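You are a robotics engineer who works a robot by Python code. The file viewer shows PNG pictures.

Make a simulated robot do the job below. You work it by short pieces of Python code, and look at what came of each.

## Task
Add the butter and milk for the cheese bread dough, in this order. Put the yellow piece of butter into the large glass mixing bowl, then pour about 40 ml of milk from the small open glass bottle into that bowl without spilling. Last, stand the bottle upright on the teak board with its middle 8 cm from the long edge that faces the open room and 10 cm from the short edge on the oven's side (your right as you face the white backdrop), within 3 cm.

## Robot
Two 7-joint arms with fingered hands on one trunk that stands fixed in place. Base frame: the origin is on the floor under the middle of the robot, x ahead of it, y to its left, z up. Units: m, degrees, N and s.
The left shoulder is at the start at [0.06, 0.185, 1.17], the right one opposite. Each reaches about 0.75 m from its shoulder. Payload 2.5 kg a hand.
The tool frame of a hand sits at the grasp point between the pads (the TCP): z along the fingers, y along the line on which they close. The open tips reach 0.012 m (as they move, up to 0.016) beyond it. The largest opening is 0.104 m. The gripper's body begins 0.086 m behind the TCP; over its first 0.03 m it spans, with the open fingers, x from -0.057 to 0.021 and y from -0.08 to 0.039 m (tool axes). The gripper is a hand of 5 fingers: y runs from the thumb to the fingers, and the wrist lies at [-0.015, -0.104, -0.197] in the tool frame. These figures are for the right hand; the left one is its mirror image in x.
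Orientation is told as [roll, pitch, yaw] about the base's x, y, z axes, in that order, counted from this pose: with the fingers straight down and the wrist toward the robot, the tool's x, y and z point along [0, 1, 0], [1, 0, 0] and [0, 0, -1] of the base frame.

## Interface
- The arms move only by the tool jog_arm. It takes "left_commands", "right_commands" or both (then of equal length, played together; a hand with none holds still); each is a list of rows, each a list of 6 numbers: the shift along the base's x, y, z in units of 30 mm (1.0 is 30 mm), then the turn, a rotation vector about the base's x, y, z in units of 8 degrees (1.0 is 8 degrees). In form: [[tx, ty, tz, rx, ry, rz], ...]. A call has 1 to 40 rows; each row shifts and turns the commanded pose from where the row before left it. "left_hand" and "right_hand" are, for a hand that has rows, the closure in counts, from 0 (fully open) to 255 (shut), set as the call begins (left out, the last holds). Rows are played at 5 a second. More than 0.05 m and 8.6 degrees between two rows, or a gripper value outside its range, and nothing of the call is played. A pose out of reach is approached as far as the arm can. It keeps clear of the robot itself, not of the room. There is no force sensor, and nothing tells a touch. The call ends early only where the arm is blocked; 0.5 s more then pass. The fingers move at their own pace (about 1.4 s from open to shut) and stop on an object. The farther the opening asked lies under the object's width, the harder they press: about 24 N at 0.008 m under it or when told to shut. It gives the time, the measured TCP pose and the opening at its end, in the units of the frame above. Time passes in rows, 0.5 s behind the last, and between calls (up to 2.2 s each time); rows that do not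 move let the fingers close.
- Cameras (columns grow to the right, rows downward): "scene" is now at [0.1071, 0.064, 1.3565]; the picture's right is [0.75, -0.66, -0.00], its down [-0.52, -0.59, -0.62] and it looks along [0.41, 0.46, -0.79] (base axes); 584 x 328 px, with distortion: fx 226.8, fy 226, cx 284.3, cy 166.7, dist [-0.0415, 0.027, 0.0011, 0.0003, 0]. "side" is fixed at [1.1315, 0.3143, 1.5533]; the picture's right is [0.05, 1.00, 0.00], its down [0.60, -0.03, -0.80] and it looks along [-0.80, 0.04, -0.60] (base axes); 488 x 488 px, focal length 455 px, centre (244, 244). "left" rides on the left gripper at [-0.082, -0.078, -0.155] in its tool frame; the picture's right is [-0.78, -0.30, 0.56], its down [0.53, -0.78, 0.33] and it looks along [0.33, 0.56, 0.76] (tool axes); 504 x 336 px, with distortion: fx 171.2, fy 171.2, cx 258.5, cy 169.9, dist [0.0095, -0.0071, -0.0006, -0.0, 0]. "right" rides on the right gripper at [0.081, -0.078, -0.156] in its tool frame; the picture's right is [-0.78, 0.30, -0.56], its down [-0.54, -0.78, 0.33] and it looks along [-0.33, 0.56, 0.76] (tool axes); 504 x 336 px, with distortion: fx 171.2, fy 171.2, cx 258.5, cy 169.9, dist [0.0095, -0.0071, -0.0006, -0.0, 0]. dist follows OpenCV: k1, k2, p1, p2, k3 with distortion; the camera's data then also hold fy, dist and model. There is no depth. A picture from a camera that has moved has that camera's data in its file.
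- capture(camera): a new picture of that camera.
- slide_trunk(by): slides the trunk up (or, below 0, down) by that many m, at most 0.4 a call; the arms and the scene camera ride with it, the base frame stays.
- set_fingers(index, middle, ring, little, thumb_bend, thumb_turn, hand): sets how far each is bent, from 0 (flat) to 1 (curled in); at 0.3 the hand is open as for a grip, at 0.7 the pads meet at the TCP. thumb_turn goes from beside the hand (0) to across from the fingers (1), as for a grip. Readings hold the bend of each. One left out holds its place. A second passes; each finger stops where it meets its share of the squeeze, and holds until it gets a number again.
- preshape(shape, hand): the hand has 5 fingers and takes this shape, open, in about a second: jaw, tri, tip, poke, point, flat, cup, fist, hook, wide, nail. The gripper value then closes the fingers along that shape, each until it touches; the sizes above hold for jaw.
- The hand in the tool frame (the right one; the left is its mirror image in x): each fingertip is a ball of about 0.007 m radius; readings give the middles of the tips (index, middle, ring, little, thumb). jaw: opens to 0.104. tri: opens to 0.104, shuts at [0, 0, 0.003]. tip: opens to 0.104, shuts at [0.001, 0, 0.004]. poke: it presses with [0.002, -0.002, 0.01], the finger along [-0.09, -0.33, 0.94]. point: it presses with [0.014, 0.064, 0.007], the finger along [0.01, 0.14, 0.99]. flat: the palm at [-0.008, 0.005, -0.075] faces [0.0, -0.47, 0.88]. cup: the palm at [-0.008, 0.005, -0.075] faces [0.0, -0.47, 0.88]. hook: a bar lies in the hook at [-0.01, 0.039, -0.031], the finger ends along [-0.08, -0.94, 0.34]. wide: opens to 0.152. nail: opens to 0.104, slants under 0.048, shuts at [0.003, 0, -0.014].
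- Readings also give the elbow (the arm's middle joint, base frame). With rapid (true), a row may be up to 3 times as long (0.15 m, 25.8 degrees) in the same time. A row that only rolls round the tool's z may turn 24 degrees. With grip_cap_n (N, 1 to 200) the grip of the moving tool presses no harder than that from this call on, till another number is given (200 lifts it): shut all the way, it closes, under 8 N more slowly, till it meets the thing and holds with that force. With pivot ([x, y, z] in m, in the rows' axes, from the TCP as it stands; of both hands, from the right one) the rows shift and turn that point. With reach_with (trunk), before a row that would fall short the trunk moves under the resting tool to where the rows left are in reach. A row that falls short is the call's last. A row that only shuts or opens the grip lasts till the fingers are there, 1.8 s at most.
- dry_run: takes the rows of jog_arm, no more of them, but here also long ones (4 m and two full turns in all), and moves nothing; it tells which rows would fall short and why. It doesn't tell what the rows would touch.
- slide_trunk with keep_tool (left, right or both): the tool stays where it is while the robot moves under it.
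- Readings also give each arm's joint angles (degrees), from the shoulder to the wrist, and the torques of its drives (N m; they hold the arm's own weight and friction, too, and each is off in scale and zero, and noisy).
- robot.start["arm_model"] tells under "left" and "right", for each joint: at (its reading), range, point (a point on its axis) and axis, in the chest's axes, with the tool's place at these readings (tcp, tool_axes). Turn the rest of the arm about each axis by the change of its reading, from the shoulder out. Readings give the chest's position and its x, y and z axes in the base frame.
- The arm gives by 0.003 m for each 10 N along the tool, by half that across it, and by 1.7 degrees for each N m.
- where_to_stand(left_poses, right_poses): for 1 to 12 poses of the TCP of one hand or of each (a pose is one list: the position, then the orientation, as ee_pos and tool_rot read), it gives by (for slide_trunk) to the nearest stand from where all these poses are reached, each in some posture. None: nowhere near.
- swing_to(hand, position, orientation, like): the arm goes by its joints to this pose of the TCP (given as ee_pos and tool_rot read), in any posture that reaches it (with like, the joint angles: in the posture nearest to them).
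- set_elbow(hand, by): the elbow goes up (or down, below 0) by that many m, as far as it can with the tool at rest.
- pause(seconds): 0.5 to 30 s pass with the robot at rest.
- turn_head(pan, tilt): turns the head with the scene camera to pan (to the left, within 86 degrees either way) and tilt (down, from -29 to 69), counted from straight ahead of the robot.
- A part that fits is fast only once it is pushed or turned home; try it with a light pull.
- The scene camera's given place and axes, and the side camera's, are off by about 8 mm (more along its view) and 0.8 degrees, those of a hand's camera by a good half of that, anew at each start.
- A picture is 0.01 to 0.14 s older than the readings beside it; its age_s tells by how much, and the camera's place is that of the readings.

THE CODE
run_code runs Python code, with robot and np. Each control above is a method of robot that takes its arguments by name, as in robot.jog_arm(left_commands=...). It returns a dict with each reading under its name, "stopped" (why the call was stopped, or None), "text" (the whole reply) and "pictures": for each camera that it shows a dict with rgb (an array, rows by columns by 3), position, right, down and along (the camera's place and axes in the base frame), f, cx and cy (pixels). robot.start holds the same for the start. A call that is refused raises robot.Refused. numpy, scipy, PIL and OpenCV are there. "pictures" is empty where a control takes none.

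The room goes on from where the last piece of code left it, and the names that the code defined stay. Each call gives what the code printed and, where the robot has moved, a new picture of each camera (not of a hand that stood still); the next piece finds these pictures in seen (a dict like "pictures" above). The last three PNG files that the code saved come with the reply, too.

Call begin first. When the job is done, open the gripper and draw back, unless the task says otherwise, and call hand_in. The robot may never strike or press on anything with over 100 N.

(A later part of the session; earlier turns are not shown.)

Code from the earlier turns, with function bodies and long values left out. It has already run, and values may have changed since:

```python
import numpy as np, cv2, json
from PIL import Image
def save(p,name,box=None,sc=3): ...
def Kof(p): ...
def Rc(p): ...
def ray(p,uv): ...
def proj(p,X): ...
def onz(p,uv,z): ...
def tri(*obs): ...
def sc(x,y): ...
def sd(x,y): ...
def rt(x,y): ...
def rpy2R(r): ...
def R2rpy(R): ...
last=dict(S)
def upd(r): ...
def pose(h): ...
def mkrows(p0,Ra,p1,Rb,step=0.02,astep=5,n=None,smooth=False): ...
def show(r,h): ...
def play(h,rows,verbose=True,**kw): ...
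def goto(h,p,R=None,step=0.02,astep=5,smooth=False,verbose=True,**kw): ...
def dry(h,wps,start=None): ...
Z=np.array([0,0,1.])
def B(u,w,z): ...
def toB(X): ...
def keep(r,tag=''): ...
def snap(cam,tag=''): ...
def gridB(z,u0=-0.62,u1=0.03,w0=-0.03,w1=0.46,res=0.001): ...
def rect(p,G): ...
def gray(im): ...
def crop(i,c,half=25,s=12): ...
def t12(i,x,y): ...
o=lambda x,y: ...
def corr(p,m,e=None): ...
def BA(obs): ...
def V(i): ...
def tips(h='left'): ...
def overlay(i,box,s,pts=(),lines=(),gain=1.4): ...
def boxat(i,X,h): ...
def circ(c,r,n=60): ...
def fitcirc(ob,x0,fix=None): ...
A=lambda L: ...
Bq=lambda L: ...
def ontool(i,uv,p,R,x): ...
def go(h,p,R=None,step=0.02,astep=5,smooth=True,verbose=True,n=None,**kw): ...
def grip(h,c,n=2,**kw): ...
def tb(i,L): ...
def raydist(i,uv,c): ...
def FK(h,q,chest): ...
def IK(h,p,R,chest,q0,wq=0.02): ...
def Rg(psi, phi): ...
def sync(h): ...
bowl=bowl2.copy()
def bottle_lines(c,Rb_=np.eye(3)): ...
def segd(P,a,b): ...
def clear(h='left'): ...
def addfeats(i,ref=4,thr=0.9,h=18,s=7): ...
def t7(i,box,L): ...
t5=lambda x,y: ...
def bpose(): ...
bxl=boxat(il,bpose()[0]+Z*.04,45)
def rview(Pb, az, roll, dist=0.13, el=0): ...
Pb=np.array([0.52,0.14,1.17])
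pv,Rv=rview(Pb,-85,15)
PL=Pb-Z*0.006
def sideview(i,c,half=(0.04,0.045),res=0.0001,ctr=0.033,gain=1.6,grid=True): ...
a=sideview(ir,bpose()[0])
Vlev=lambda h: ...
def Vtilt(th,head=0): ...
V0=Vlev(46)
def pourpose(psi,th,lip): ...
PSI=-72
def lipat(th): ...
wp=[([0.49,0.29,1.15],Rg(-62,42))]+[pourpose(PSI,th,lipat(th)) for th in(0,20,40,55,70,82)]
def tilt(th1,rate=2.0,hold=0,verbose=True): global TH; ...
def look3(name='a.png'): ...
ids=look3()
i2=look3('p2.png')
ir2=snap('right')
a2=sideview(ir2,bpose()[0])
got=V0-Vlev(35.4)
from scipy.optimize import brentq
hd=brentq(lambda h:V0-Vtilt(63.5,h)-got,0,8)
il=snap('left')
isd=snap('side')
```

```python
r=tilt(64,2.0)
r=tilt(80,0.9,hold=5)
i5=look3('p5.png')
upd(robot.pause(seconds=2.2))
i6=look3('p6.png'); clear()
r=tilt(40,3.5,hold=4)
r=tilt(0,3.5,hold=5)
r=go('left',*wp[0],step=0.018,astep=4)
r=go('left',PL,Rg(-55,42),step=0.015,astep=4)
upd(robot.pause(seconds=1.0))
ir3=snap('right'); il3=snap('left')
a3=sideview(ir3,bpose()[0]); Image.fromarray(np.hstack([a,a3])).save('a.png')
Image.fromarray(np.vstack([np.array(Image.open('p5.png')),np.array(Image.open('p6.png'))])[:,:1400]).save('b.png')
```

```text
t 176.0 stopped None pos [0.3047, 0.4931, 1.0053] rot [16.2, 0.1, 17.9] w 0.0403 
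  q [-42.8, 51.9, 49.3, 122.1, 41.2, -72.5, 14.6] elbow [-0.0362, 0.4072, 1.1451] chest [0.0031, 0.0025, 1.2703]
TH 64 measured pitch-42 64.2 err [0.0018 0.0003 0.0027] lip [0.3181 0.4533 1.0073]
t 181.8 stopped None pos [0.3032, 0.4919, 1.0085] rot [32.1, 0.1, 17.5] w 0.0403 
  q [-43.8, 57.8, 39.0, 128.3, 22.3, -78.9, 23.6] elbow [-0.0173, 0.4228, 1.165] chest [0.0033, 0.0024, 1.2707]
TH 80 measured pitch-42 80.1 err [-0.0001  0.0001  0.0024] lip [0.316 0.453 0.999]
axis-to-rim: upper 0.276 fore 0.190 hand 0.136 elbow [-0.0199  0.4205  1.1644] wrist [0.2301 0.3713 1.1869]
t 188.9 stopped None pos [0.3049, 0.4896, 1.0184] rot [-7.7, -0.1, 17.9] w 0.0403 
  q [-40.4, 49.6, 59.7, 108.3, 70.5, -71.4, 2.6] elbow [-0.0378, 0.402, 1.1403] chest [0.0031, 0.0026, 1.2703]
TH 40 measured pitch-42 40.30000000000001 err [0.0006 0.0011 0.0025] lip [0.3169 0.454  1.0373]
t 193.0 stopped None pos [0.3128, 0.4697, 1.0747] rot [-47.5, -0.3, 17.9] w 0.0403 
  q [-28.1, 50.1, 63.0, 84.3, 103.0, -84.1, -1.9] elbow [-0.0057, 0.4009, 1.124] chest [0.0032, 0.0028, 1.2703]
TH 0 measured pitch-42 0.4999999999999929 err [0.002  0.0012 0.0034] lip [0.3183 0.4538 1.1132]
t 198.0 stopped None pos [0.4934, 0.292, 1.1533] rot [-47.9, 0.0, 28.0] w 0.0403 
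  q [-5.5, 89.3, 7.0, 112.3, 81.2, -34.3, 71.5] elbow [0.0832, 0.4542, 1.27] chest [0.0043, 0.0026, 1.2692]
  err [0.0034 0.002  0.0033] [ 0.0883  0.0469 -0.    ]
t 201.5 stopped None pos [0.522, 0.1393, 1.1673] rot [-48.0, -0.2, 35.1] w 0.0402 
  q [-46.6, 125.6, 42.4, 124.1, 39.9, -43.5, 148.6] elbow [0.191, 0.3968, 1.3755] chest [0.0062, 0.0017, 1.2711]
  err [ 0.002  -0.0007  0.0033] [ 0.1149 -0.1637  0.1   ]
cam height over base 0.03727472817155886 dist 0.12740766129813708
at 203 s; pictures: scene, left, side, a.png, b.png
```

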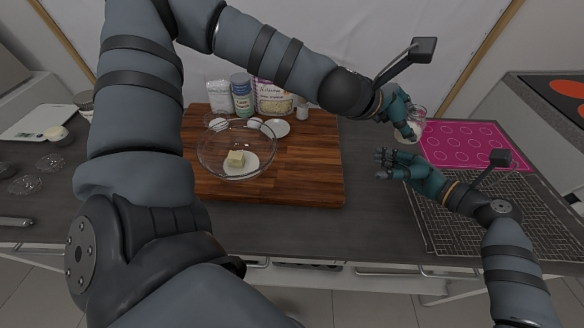

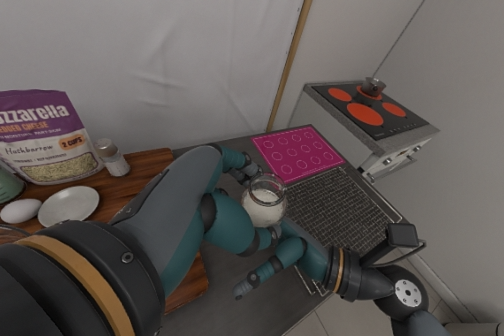

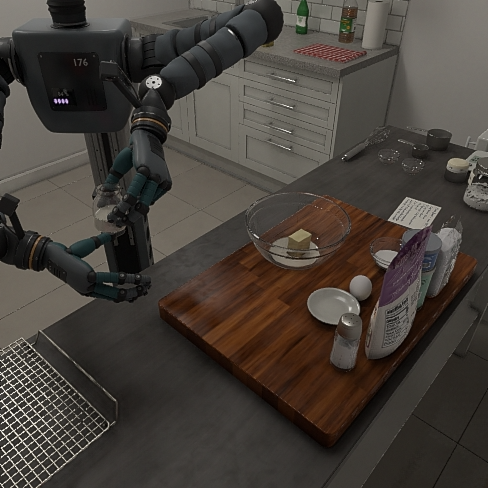

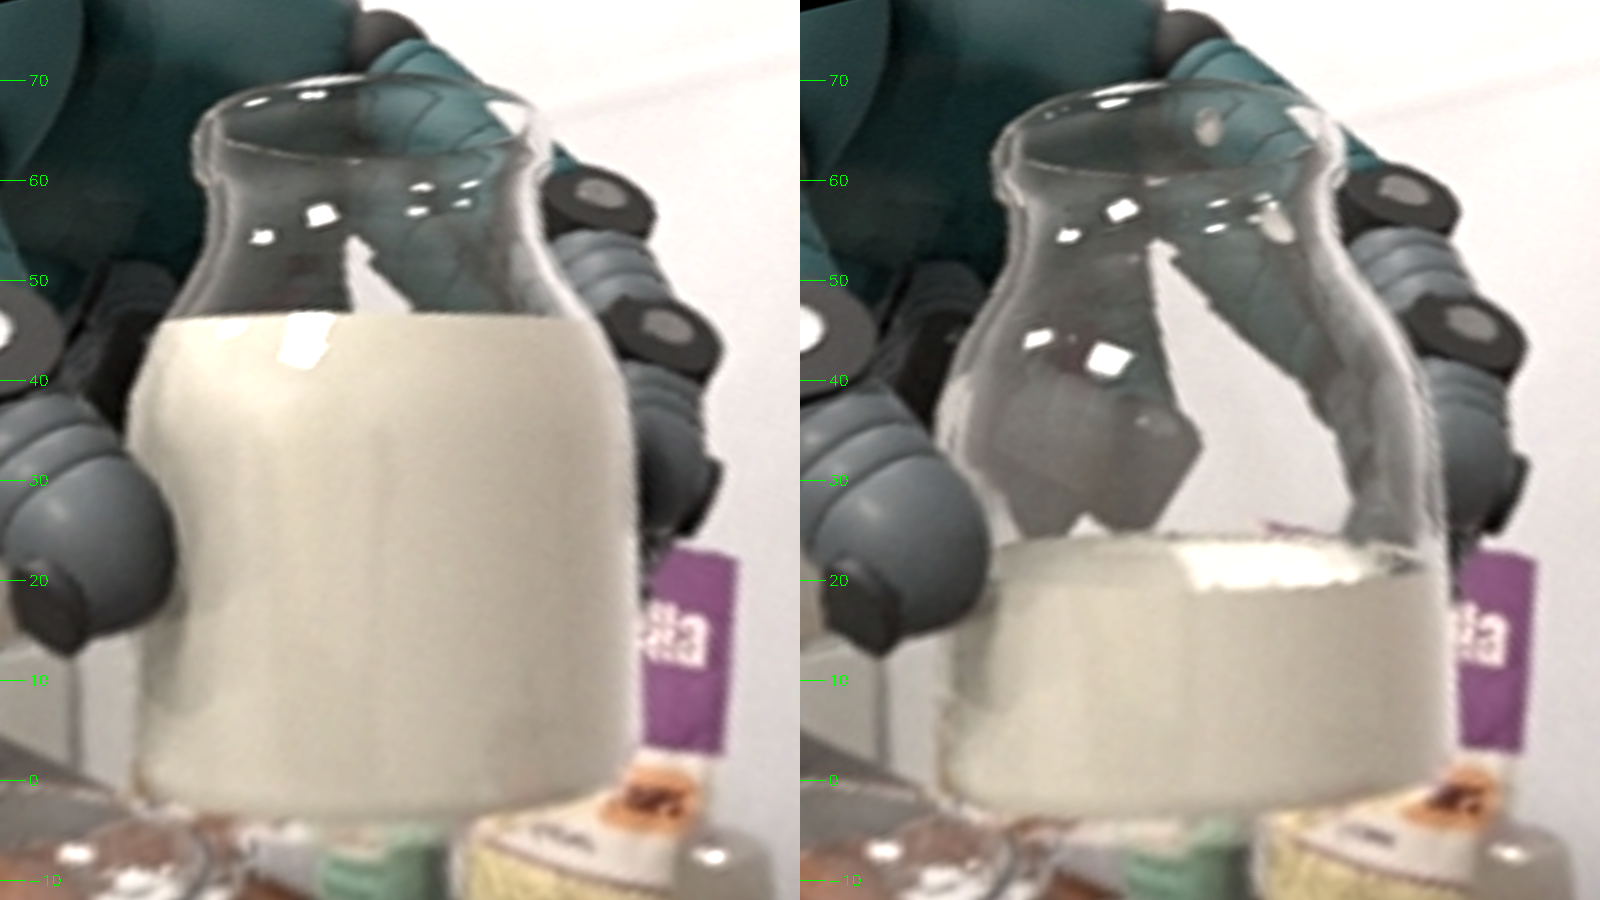

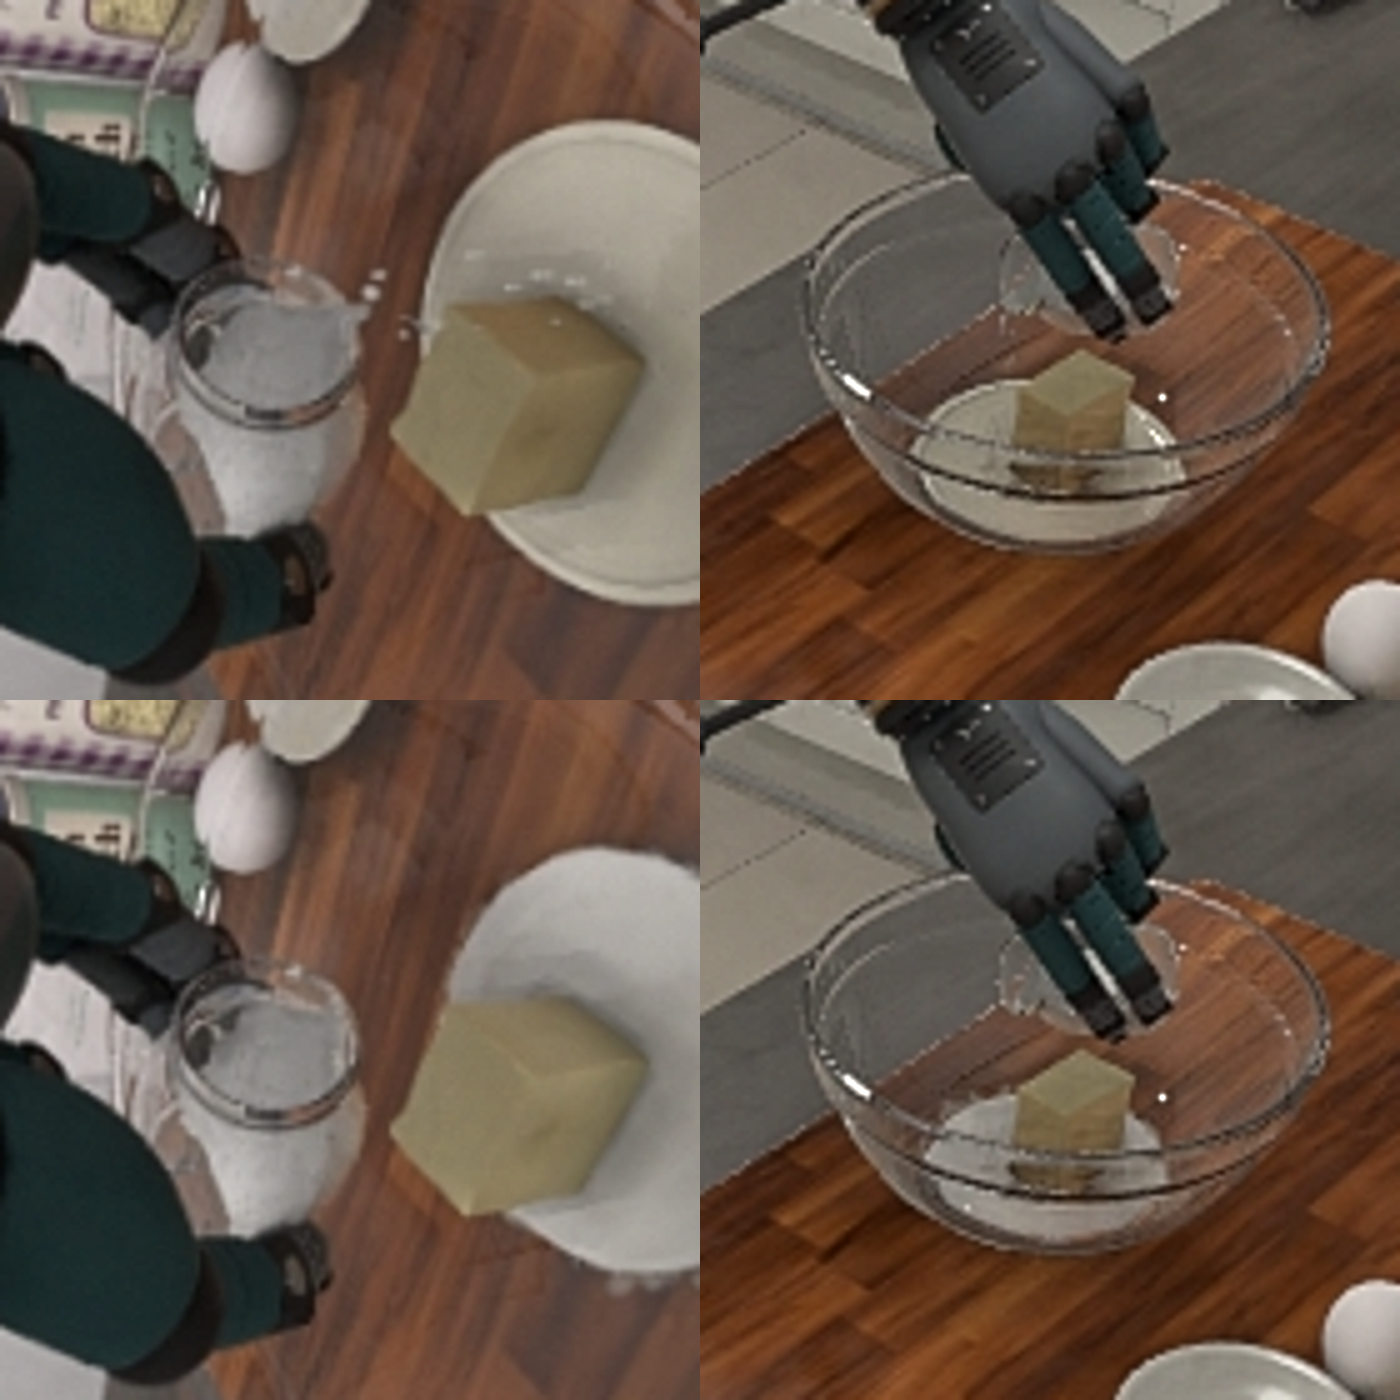

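```python
g=cv2.cvtColor(sideview(ir3,bpose()[0],gain=1.0,grid=False),cv2.COLOR_RGB2GRAY).astype(float)
print('right edge z=27',g[505:515,590:670:3].mean(0).round()); print('left edge z=34',g[435:445,120:200:3].mean(0).round())
d=dry('left',wp[:2]+[pourpose(PSI,th,lipat(th)) for th in(20,40,55,70,85)])
if 'every row is in reach' in d['text']:
    r=go('left',*wp[0],step=0.018,astep=4)
    r=go('left',*wp[1],step=0.018,astep=4)
    r=tilt(66,3.0); clear()
    il=snap('left');isd=snap('side')
    Image.fromarray(np.hstack([overlay(i2[0],bxl,7),overlay(i6[0],bxl,7),overlay(il,bxl,7)])).save('c.png')
```

```text
cam height over base 0.03727472817155886 dist 0.12740766129813708
right edge z=27 [ 77.  78.  78.  77.  76.  76.  79.  85.  91.  99. 104. 102.  92.  81.  80.  87.  93.  91.  76.  56.  40.  33.  32.  33.  34.  34.  33.]
left edge z=34 [ 63.  63.  60.  56.  64.  81. 101. 116. 119. 109.  96.  98. 108. 111. 106.  96.  85.  80.  80.  79.  77.  74.  71.  69.  69.  71.  72.]
every row is in reach
left fingertips at the last pose, as now bent (base frame): [[0.33, 0.496, 0.998], [0.326, 0.51, 1.009], [0.305, 0.472, 1.075], [0.301, 0.478, 1.086], [0.274, 0.485, 1.005]]
t 205.6 stopped None pos [0.4938, 0.2904, 1.1517] rot [-47.9, 0.0, 27.9] w 0.039 
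  q [-2.0, 95.7, -1.4, 112.3, 83.7, -27.3, 73.4] elbow [0.0823, 0.4568, 1.2946] chest [0.0052, 0.0036, 1.271]
  err [0.0038 0.0004 0.0017] [ 0.0883  0.0469 -0.1   ]
t 210.3 stopped None pos [0.3121, 0.4677, 1.0739] rot [-47.9, -0.3, 17.9] w 0.0389 
  q [97.1, 116.5, -108.3, 84.6, 147.2, -56.1, -21.9] elbow [-0.0404, 0.4318, 1.2547] chest [0.0024, 0.0036, 1.2691]
  err [ 0.0013 -0.0008  0.0026] [ 0.1876 -0.2546 -0.0997]
t 216.6 stopped None pos [0.3025, 0.4926, 1.0052] rot [17.9, 0.0, 17.9] w 0.0392 
  q [65.9, 112.2, -90.4, 123.0, 40.8, -47.6, 49.1] elbow [-0.0177, 0.4426, 1.3062] chest [0.0028, 0.0032, 1.2691]
TH 66 measured pitch-42 65.9 err [-0.0004 -0.0003  0.0027] lip [0.3159 0.4528 1.006 ]
axis-to-rim: upper 0.361 fore 0.202 hand 0.145 elbow [-0.0161  0.4434  1.3038] wrist [0.2156 0.4155 1.1989]
at 217 s; pictures: scene, left, side, c.png
```

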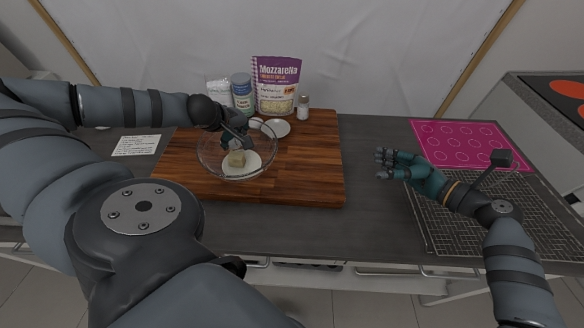

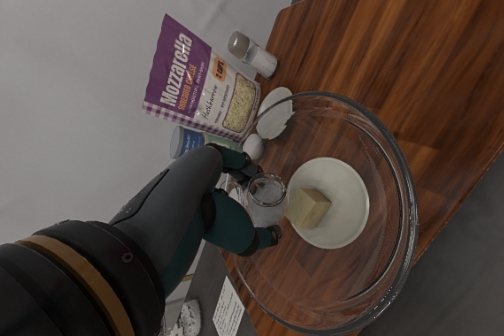

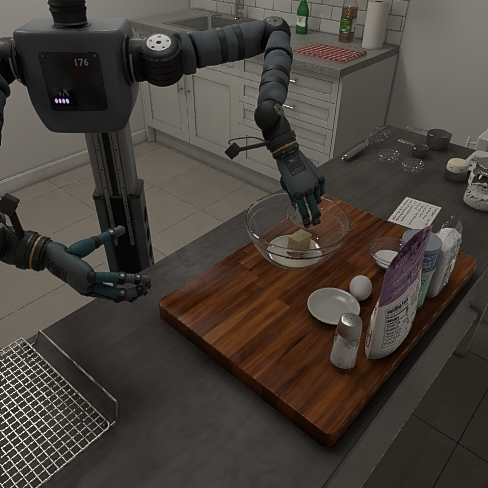

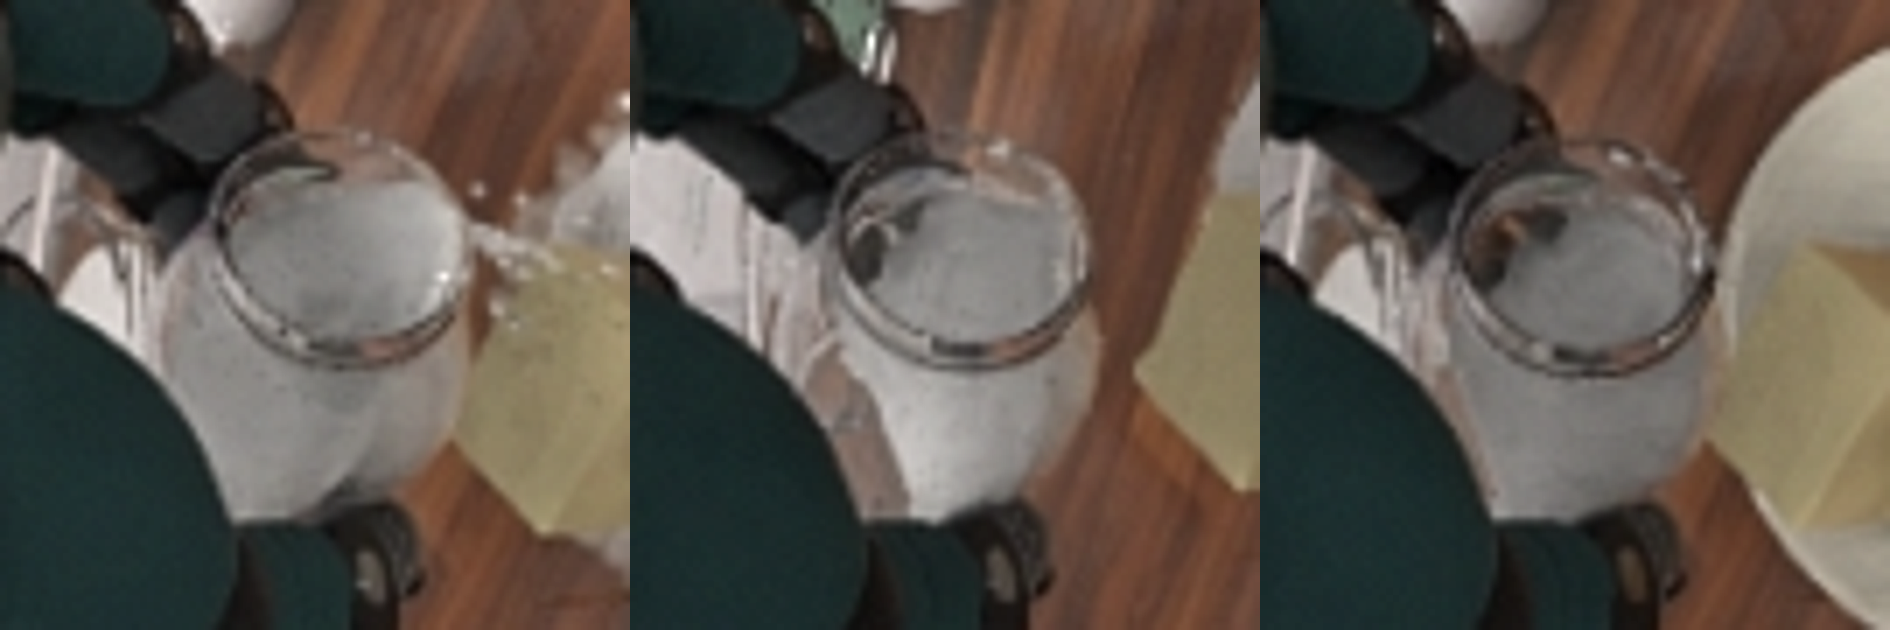

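```python
r=tilt(78,2.0)
r=tilt(83.3,0.6,hold=5)
i7=look3('p7.png')
upd(robot.pause(seconds=2.2))
i8=look3('p8.png'); clear()
r=tilt(40,3.5,hold=4)
r=tilt(0,3.5,hold=5)
Image.fromarray(np.vstack([np.array(Image.open('p7.png')),np.array(Image.open('p8.png'))])[:,:1400]).save('b.png')
d=dry('left',[wp[0],(PL,Rg(-55,42))])
```

```text
t 219.5 stopped None pos [0.3038, 0.4921, 1.0084] rot [30.1, 0.1, 18.0] w 0.0392 
  q [64.4, 106.7, -90.5, 127.9, 28.1, -63.1, 54.6] elbow [0.0042, 0.4483, 1.2951] chest [0.0029, 0.0031, 1.2691]
TH 78 measured pitch-42 78.10000000000001 err [ 0.0006 -0.      0.003 ] lip [0.317  0.453  1.0003]
t 222.9 stopped None pos [0.304, 0.4917, 1.0105] rot [35.5, 0.1, 17.7] w 0.0392 
  q [63.3, 103.7, -90.6, 129.5, 23.6, -70.1, 55.7] elbow [0.0177, 0.4496, 1.2889] chest [0.0046, 0.0032, 1.2711]
TH 83.3 measured pitch-42 83.5 err [0.0006 0.0004 0.0031] lip [0.3167 0.4535 0.9985]
axis-to-rim: upper 0.340 fore 0.188 hand 0.132 elbow [0.0222 0.453  1.2917] wrist [0.2345 0.3602 1.1833]
t 230.8 stopped None pos [0.3041, 0.4887, 1.0195] rot [-7.7, 0.0, 17.9] w 0.0385 
  q [64.9, 117.8, -88.9, 108.7, 97.3, -28.5, 8.4] elbow [-0.0391, 0.434, 1.3159] chest [0.0033, 0.0034, 1.2681]
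TH 40 measured pitch-42 40.30000000000001 err [-0.0002  0.0002  0.0036] lip [0.3161 0.4531 1.0384]
t 234.9 stopped None pos [0.311, 0.4699, 1.0734] rot [-48.0, -0.1, 17.9] w 0.0389 
  q [97.1, 116.6, -108.1, 84.4, 147.2, -56.7, -21.8] elbow [-0.0403, 0.4343, 1.2496] chest [0.0027, 0.0038, 1.2683]
TH 0 measured pitch-42 0.0 err [0.0002 0.0014 0.0021] lip [0.3165 0.4544 1.1121]
every row is in reach
left fingertips at the last pose, as now bent (base frame): [[0.548, 0.147, 1.168], [0.542, 0.157, 1.154], [0.479, 0.19, 1.19], [0.471, 0.199, 1.184], [0.497, 0.12, 1.162]]
at 235 s; pictures: scene, left, side, b.png
```

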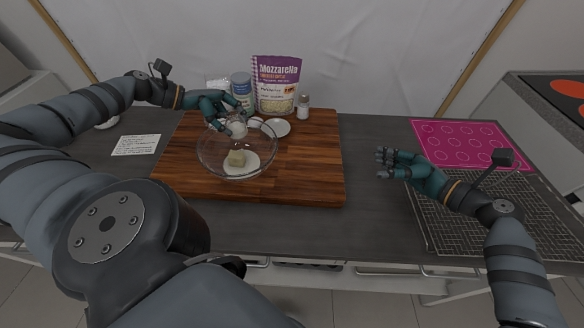

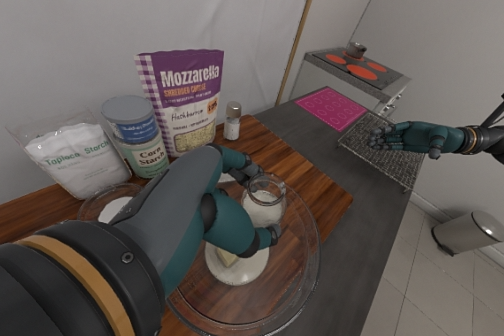

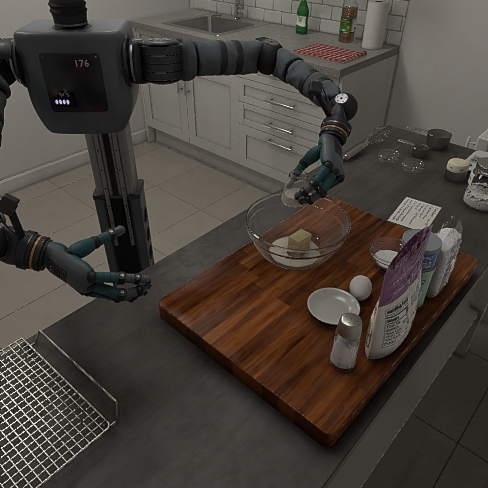

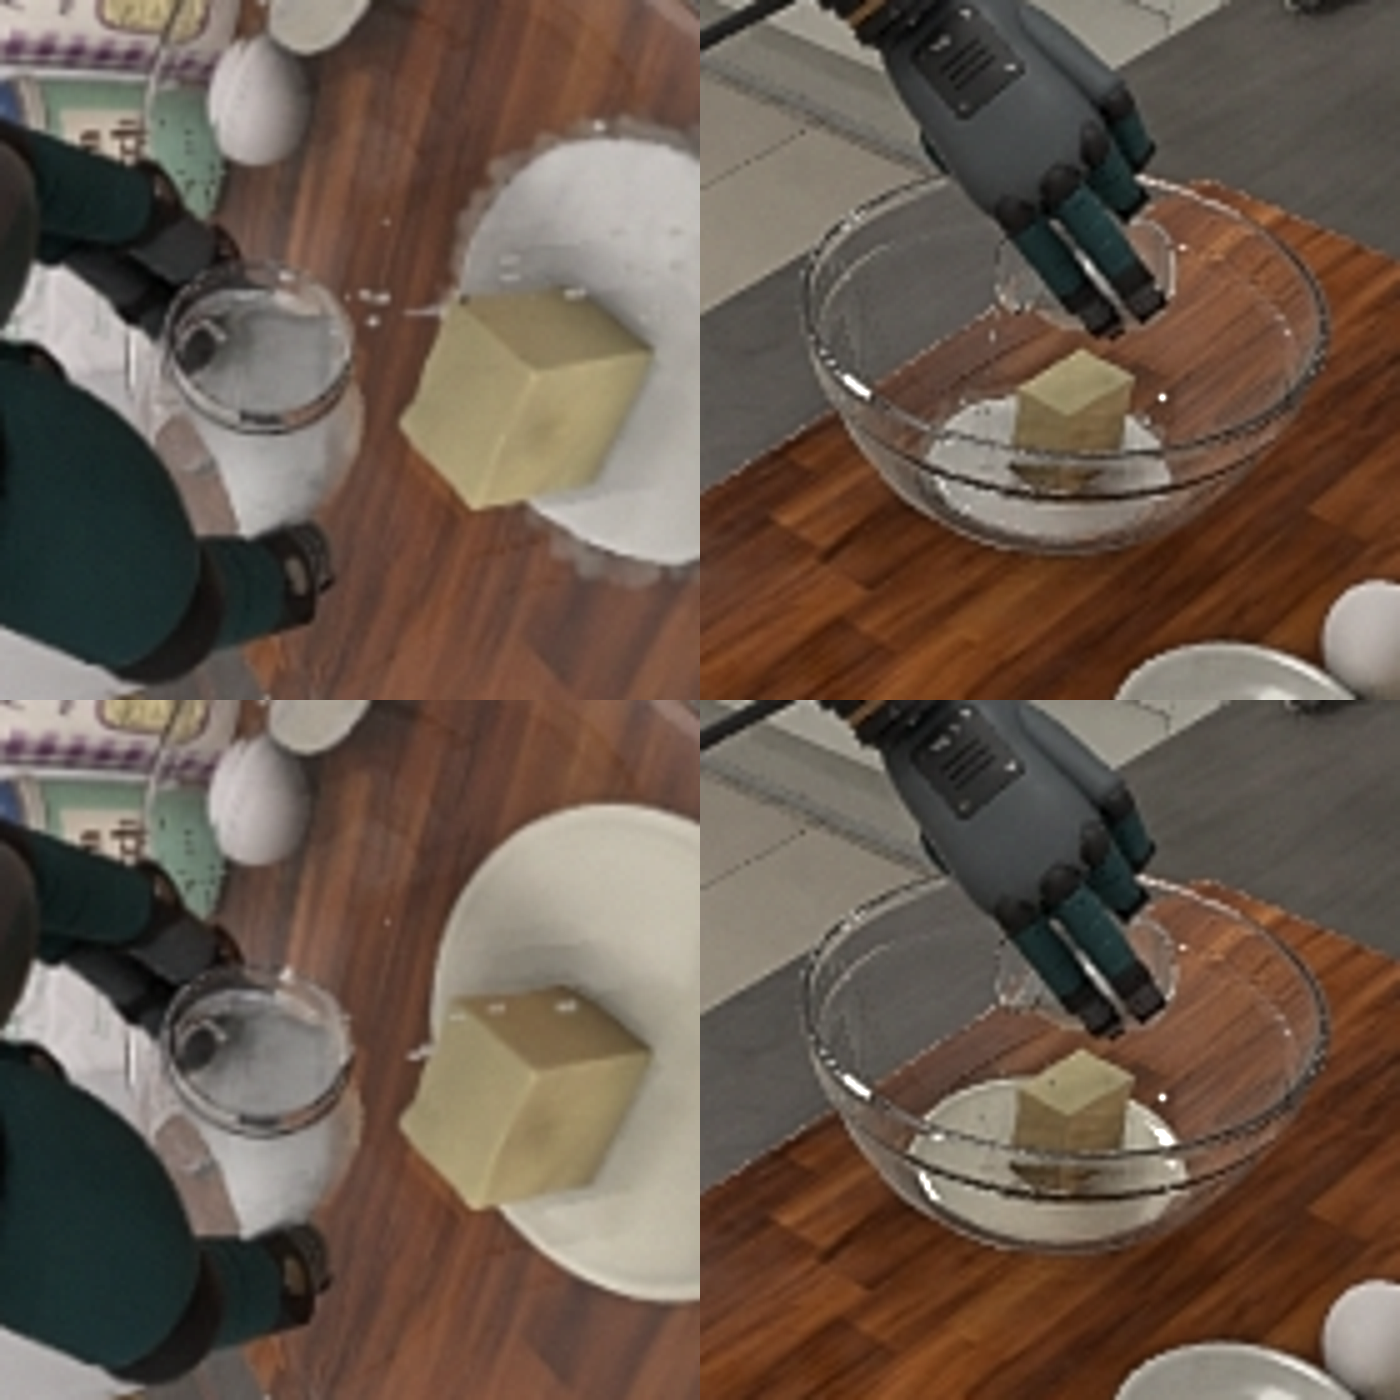

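```python
r=go('left',*wp[0],step=0.018,astep=4,grip_cap_n=12)
r=go('left',PL,Rg(-55,42),step=0.015,astep=4)
upd(robot.pause(seconds=1.0))
ir4=snap('right'); il4=snap('left'); isc4=snap('scene'); isd4=snap('side')
a4=sideview(ir4,bpose()[0]); Image.fromarray(np.hstack([a,a4])).save('a.png')
Image.fromarray(np.hstack([overlay(il4,bxl,7),overlay(isc4,boxat(isc4,Pb,35),9),overlay(isd4,boxat(isd4,Pb,35),9)])).save('b.png')
print(last['left_fingertips'])
```

```text
t 239.7 stopped None pos [0.4908, 0.291, 1.1523] rot [-47.7, 0.1, 27.8] w 0.0398 
  q [74.9, 90.5, -73.3, 112.6, 82.4, -34.3, 71.1] elbow [0.0781, 0.4543, 1.2691] chest [0.0052, 0.0021, 1.2683]
  err [0.0008 0.001  0.0023] [ 0.2183  0.2288 -0.2003]
t 243.4 stopped None pos [0.5218, 0.1405, 1.1665] rot [-47.9, 0.1, 35.1] w 0.0393 
  q [78.8, 62.7, -72.9, 124.1, 42.4, -63.7, 120.6] elbow [0.2005, 0.4167, 1.2552] chest [0.0056, 0.0014, 1.2725]
  err [0.0018 0.0005 0.0025] [0.0244 0.1393 0.0999]
cam height over base 0.037976338384021036 dist 0.12869615910210422
[[-0.0093, 0.027, 0.0047], [0.0094, 0.0282, 0.0046], [0.0253, -0.0038, -0.0655], [0.0375, -0.0063, -0.0709], [-0.0003, -0.0311, 0.0031]]
at 244 s; pictures: scene, left, side, a.png, b.png
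```

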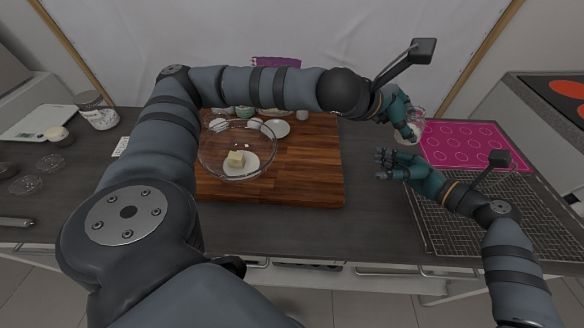

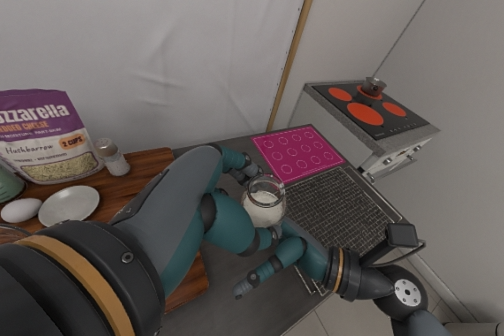

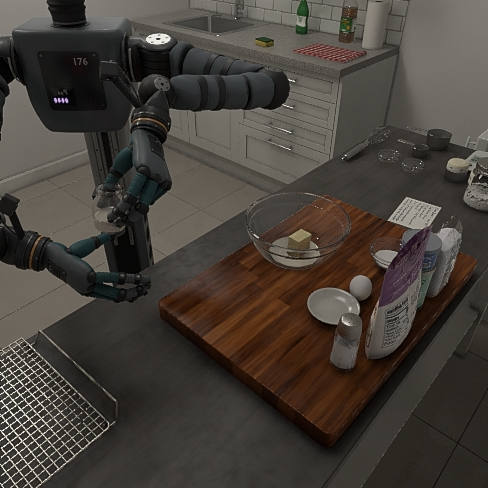

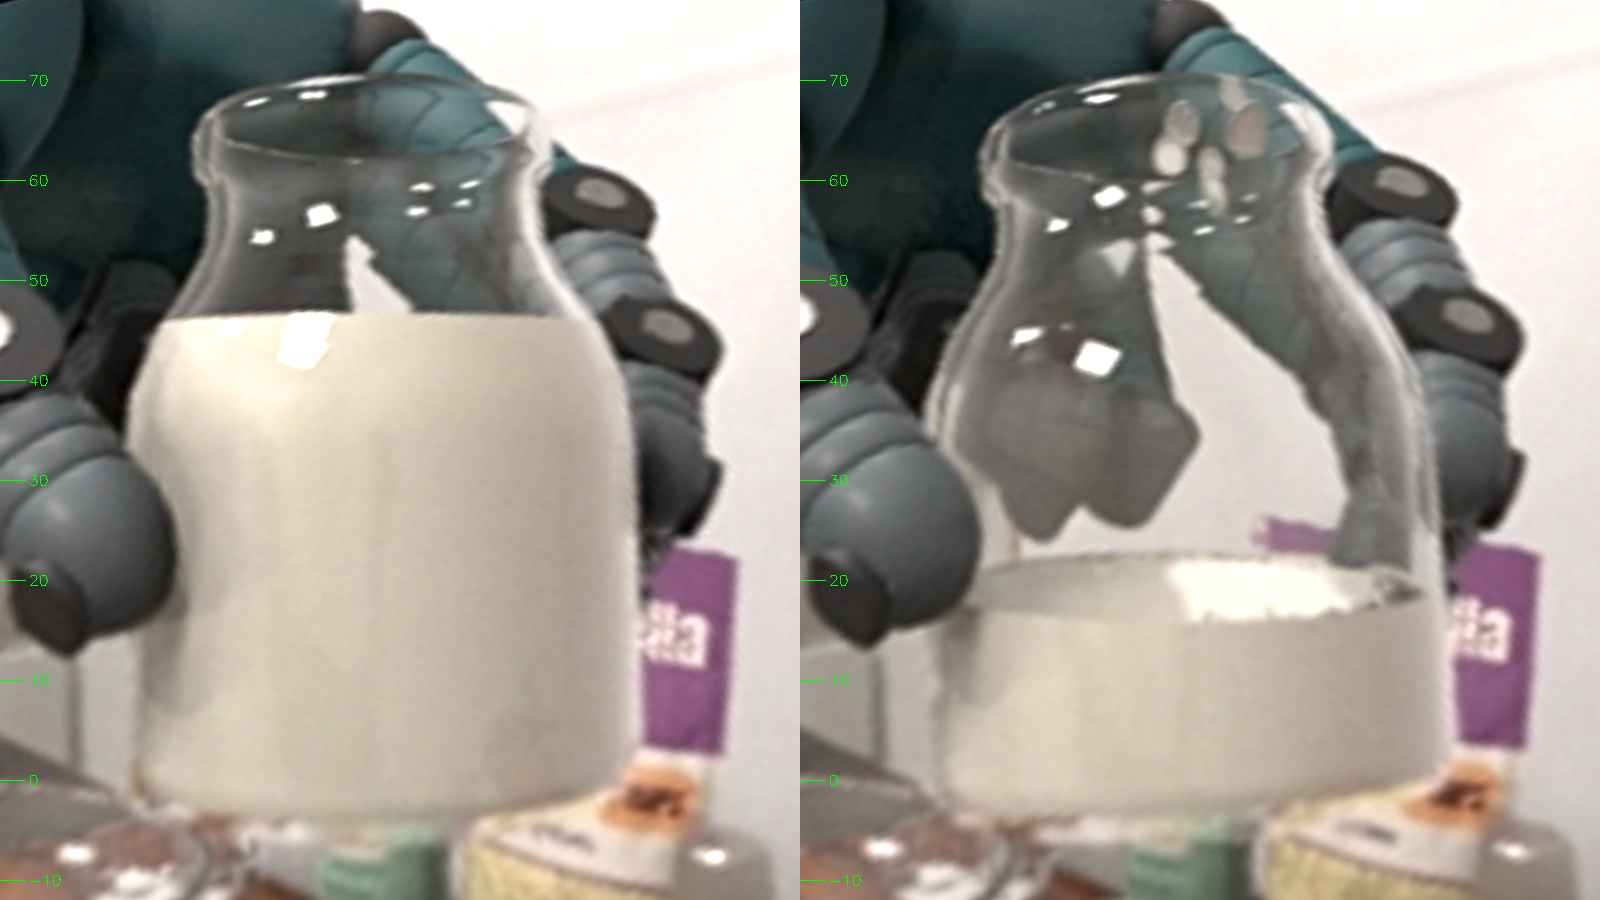

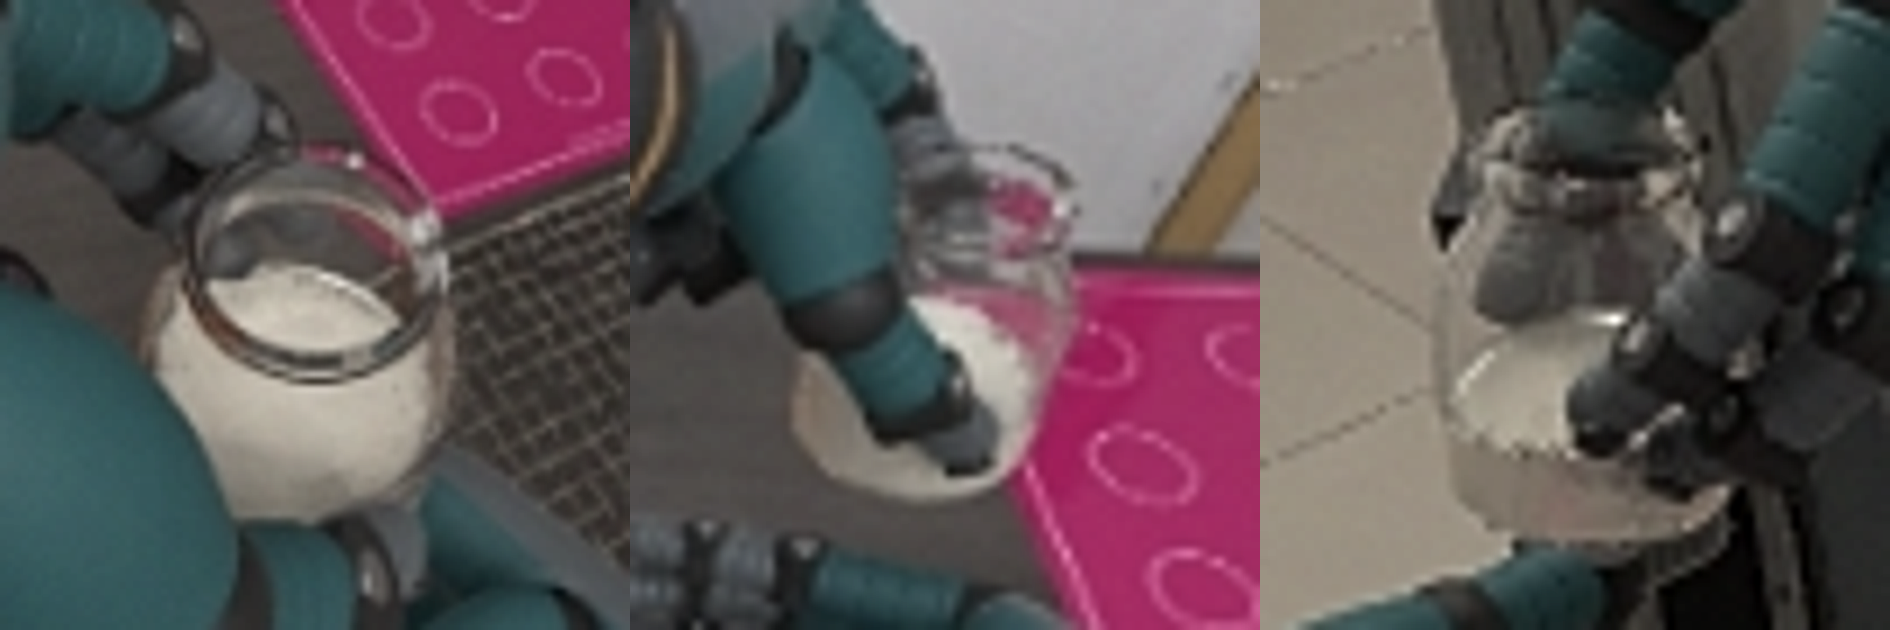

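```python
print('poured',(V0-Vlev(19.7))*0.974)
r=go('right',[0.47,-0.04,1.06],Rv,step=0.02)
r=go('right',[0.40,-0.18,1.13],Rv,step=0.025)
Gz=gridB(0.900,u0=-0.25,u1=0.05,w0=-0.05,w1=0.25,res=0.0005)
tl=[]
for i in (2,8,1):
    im=np.ascontiguousarray(np.clip(rect(V(i),Gz)*1.6,0,255).astype(np.uint8))
    cv2.line(im,(500,0),(500,600),(0,255,0),1); cv2.line(im,(0,500),(600,500),(0,255,0),1); tl.append(im)
Image.fromarray(np.hstack(tl)).save('a.png')
for ps in(-10,0,15,30):
    print(ps); d=dry('left',[([0.47,0.27,1.08],Rg((ps-55)/2,49.5)),(B(-0.10,0.08,1.0),Rg(ps,49.5)),(B(-0.10,0.08,0.926),Rg(ps,49.5))])
```

```text
poured 40.901026160000015
t 248.3 stopped None pos [0.4696, -0.0402, 1.0595] rot [82.2, 19.4, 28.2] w 0.1037 
  q [39.5, 30.5, -31.4, 70.8, 111.4, -72.1, 23.5] elbow [0.2239, -0.3099, 1.0996] chest [0.0042, 0.0011, 1.2692]
  err [-0.0004 -0.0002 -0.0005] [-0.1589 -0.0659  0.1526]
t 250.9 stopped None pos [0.3977, -0.1815, 1.1294] rot [82.3, 19.4, 28.2] w 0.1037 
  q [27.5, 54.1, -14.7, 84.5, 126.9, -84.3, 26.0] elbow [0.1497, -0.402, 1.1338] chest [0.0053, -0.0001, 1.2695]
  err [-0.0023 -0.0015 -0.0006] [-0.0758 -0.0214  0.1194]
-10
every row is in reach
left fingertips at the last pose, as now bent (base frame): [[0.447, 0.334, 0.928], [0.434, 0.337, 0.915], [0.371, 0.316, 0.959], [0.359, 0.316, 0.955], [0.429, 0.279, 0.923]]
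0
every row is in reach
left fingertips at the last pose, as now bent (base frame): [[0.442, 0.336, 0.928], [0.429, 0.337, 0.915], [0.371, 0.305, 0.959], [0.358, 0.303, 0.955], [0.434, 0.279, 0.923]]
15
every row is in reach
left fingertips at the last pose, as now bent (base frame): [[0.435, 0.337, 0.928], [0.422, 0.335, 0.915], [0.374, 0.289, 0.959], [0.362, 0.284, 0.955], [0.442, 0.28, 0.923]]
30
every row is in reach
left fingertips at the last pose, as now bent (base frame): [[0.427, 0.337, 0.928], [0.416, 0.331, 0.915], [0.381, 0.275, 0.959], [0.371, 0.267, 0.955], [0.449, 0.284, 0.923]]
at 251 s; pictures: scene, right, side, a.png
```

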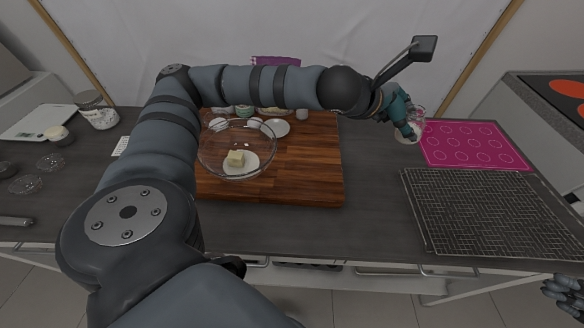

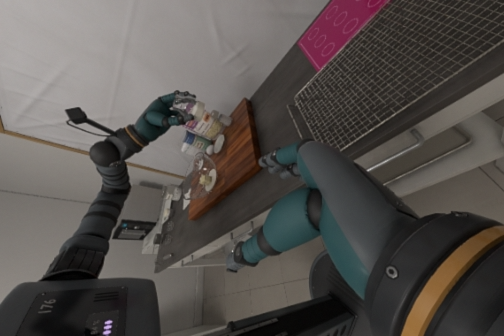

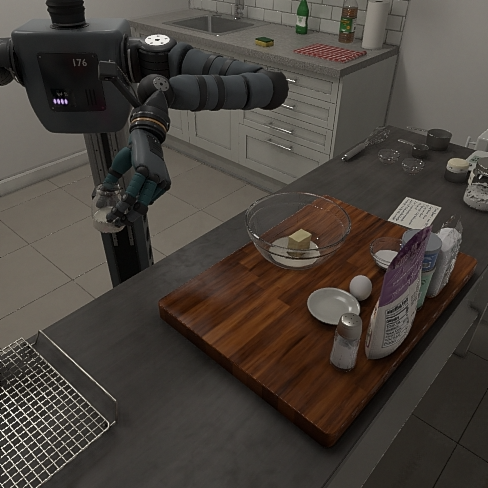

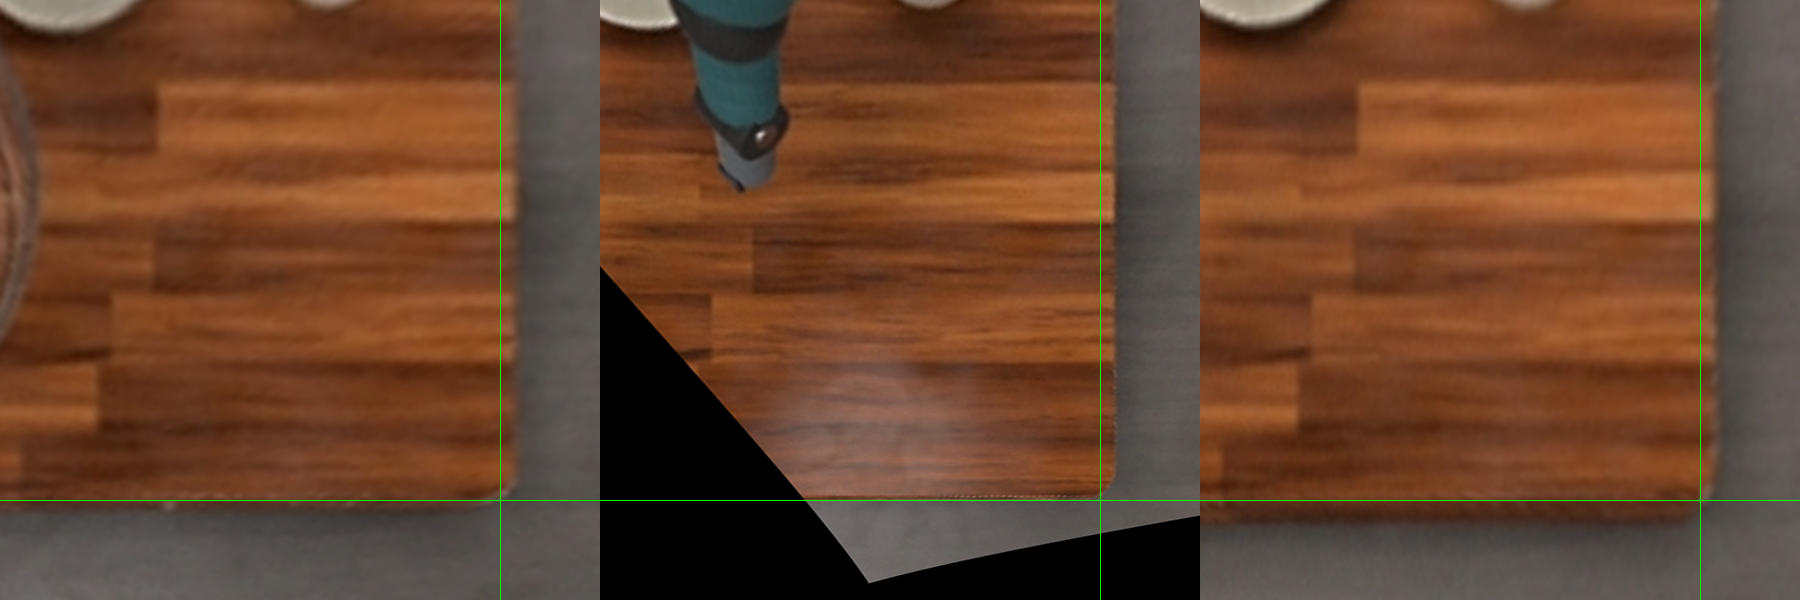

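```python
tg=B(-0.0925,0.080,0.900); Rp=Rg(15,49.5)
r=go('left',[0.48,0.26,1.09],Rg(-20,49.5),step=0.018,astep=4); clear()
r=go('left',tg+[-0.0015,-0.0005,0.08],Rp,step=0.015,astep=4); clear()
il=snap('left');isd=snap('side')
Image.fromarray(np.hstack([overlay(il,boxat(il,pose('left')[0],120),3.5,[circ(bowl[:3]+Z*.003,bowl[3],40)],[circ(tg,0.025)]),overlay(isd,boxat(isd,tg+Z*.08,84),5,[tips()],[circ(tg,0.025)])])).save('a.png')
```

```text
t 254.5 stopped None pos [0.4802, 0.2602, 1.0924] rot [-40.3, -0.4, 69.8] w 0.0404 
  q [70.5, 67.6, -77.6, 131.3, 27.8, -92.0, 145.3] elbow [0.1784, 0.428, 1.2349] chest [0.0033, 0.0005, 1.2705]
  err [0.0002 0.0002 0.0024] [ 0.4444  0.0504 -0.1993]
axis-to-rim: upper 0.240 fore 0.240 hand 0.188 elbow [0.1764 0.4255 1.2352] wrist [0.3103 0.2076 1.2343]
t 259.9 stopped None pos [0.4364, 0.3002, 0.9815] rot [-40.3, -0.5, 104.9] w 0.0403 
  q [6.4, 11.5, -12.6, 118.0, -39.9, -103.6, 115.6] elbow [0.1102, 0.2329, 1.0088] chest [0.0037, -0.0017, 1.2695]
  err [ 0.0002 -0.0014  0.0015] [ 0.4315  0.3222 -0.0991]
axis-to-rim: upper 0.202 fore 0.190 hand 0.101 elbow [0.1108 0.2311 1.0084] wrist [0.3281 0.1604 1.1234]
at 260 s; pictures: scene, left, side, a.png
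```

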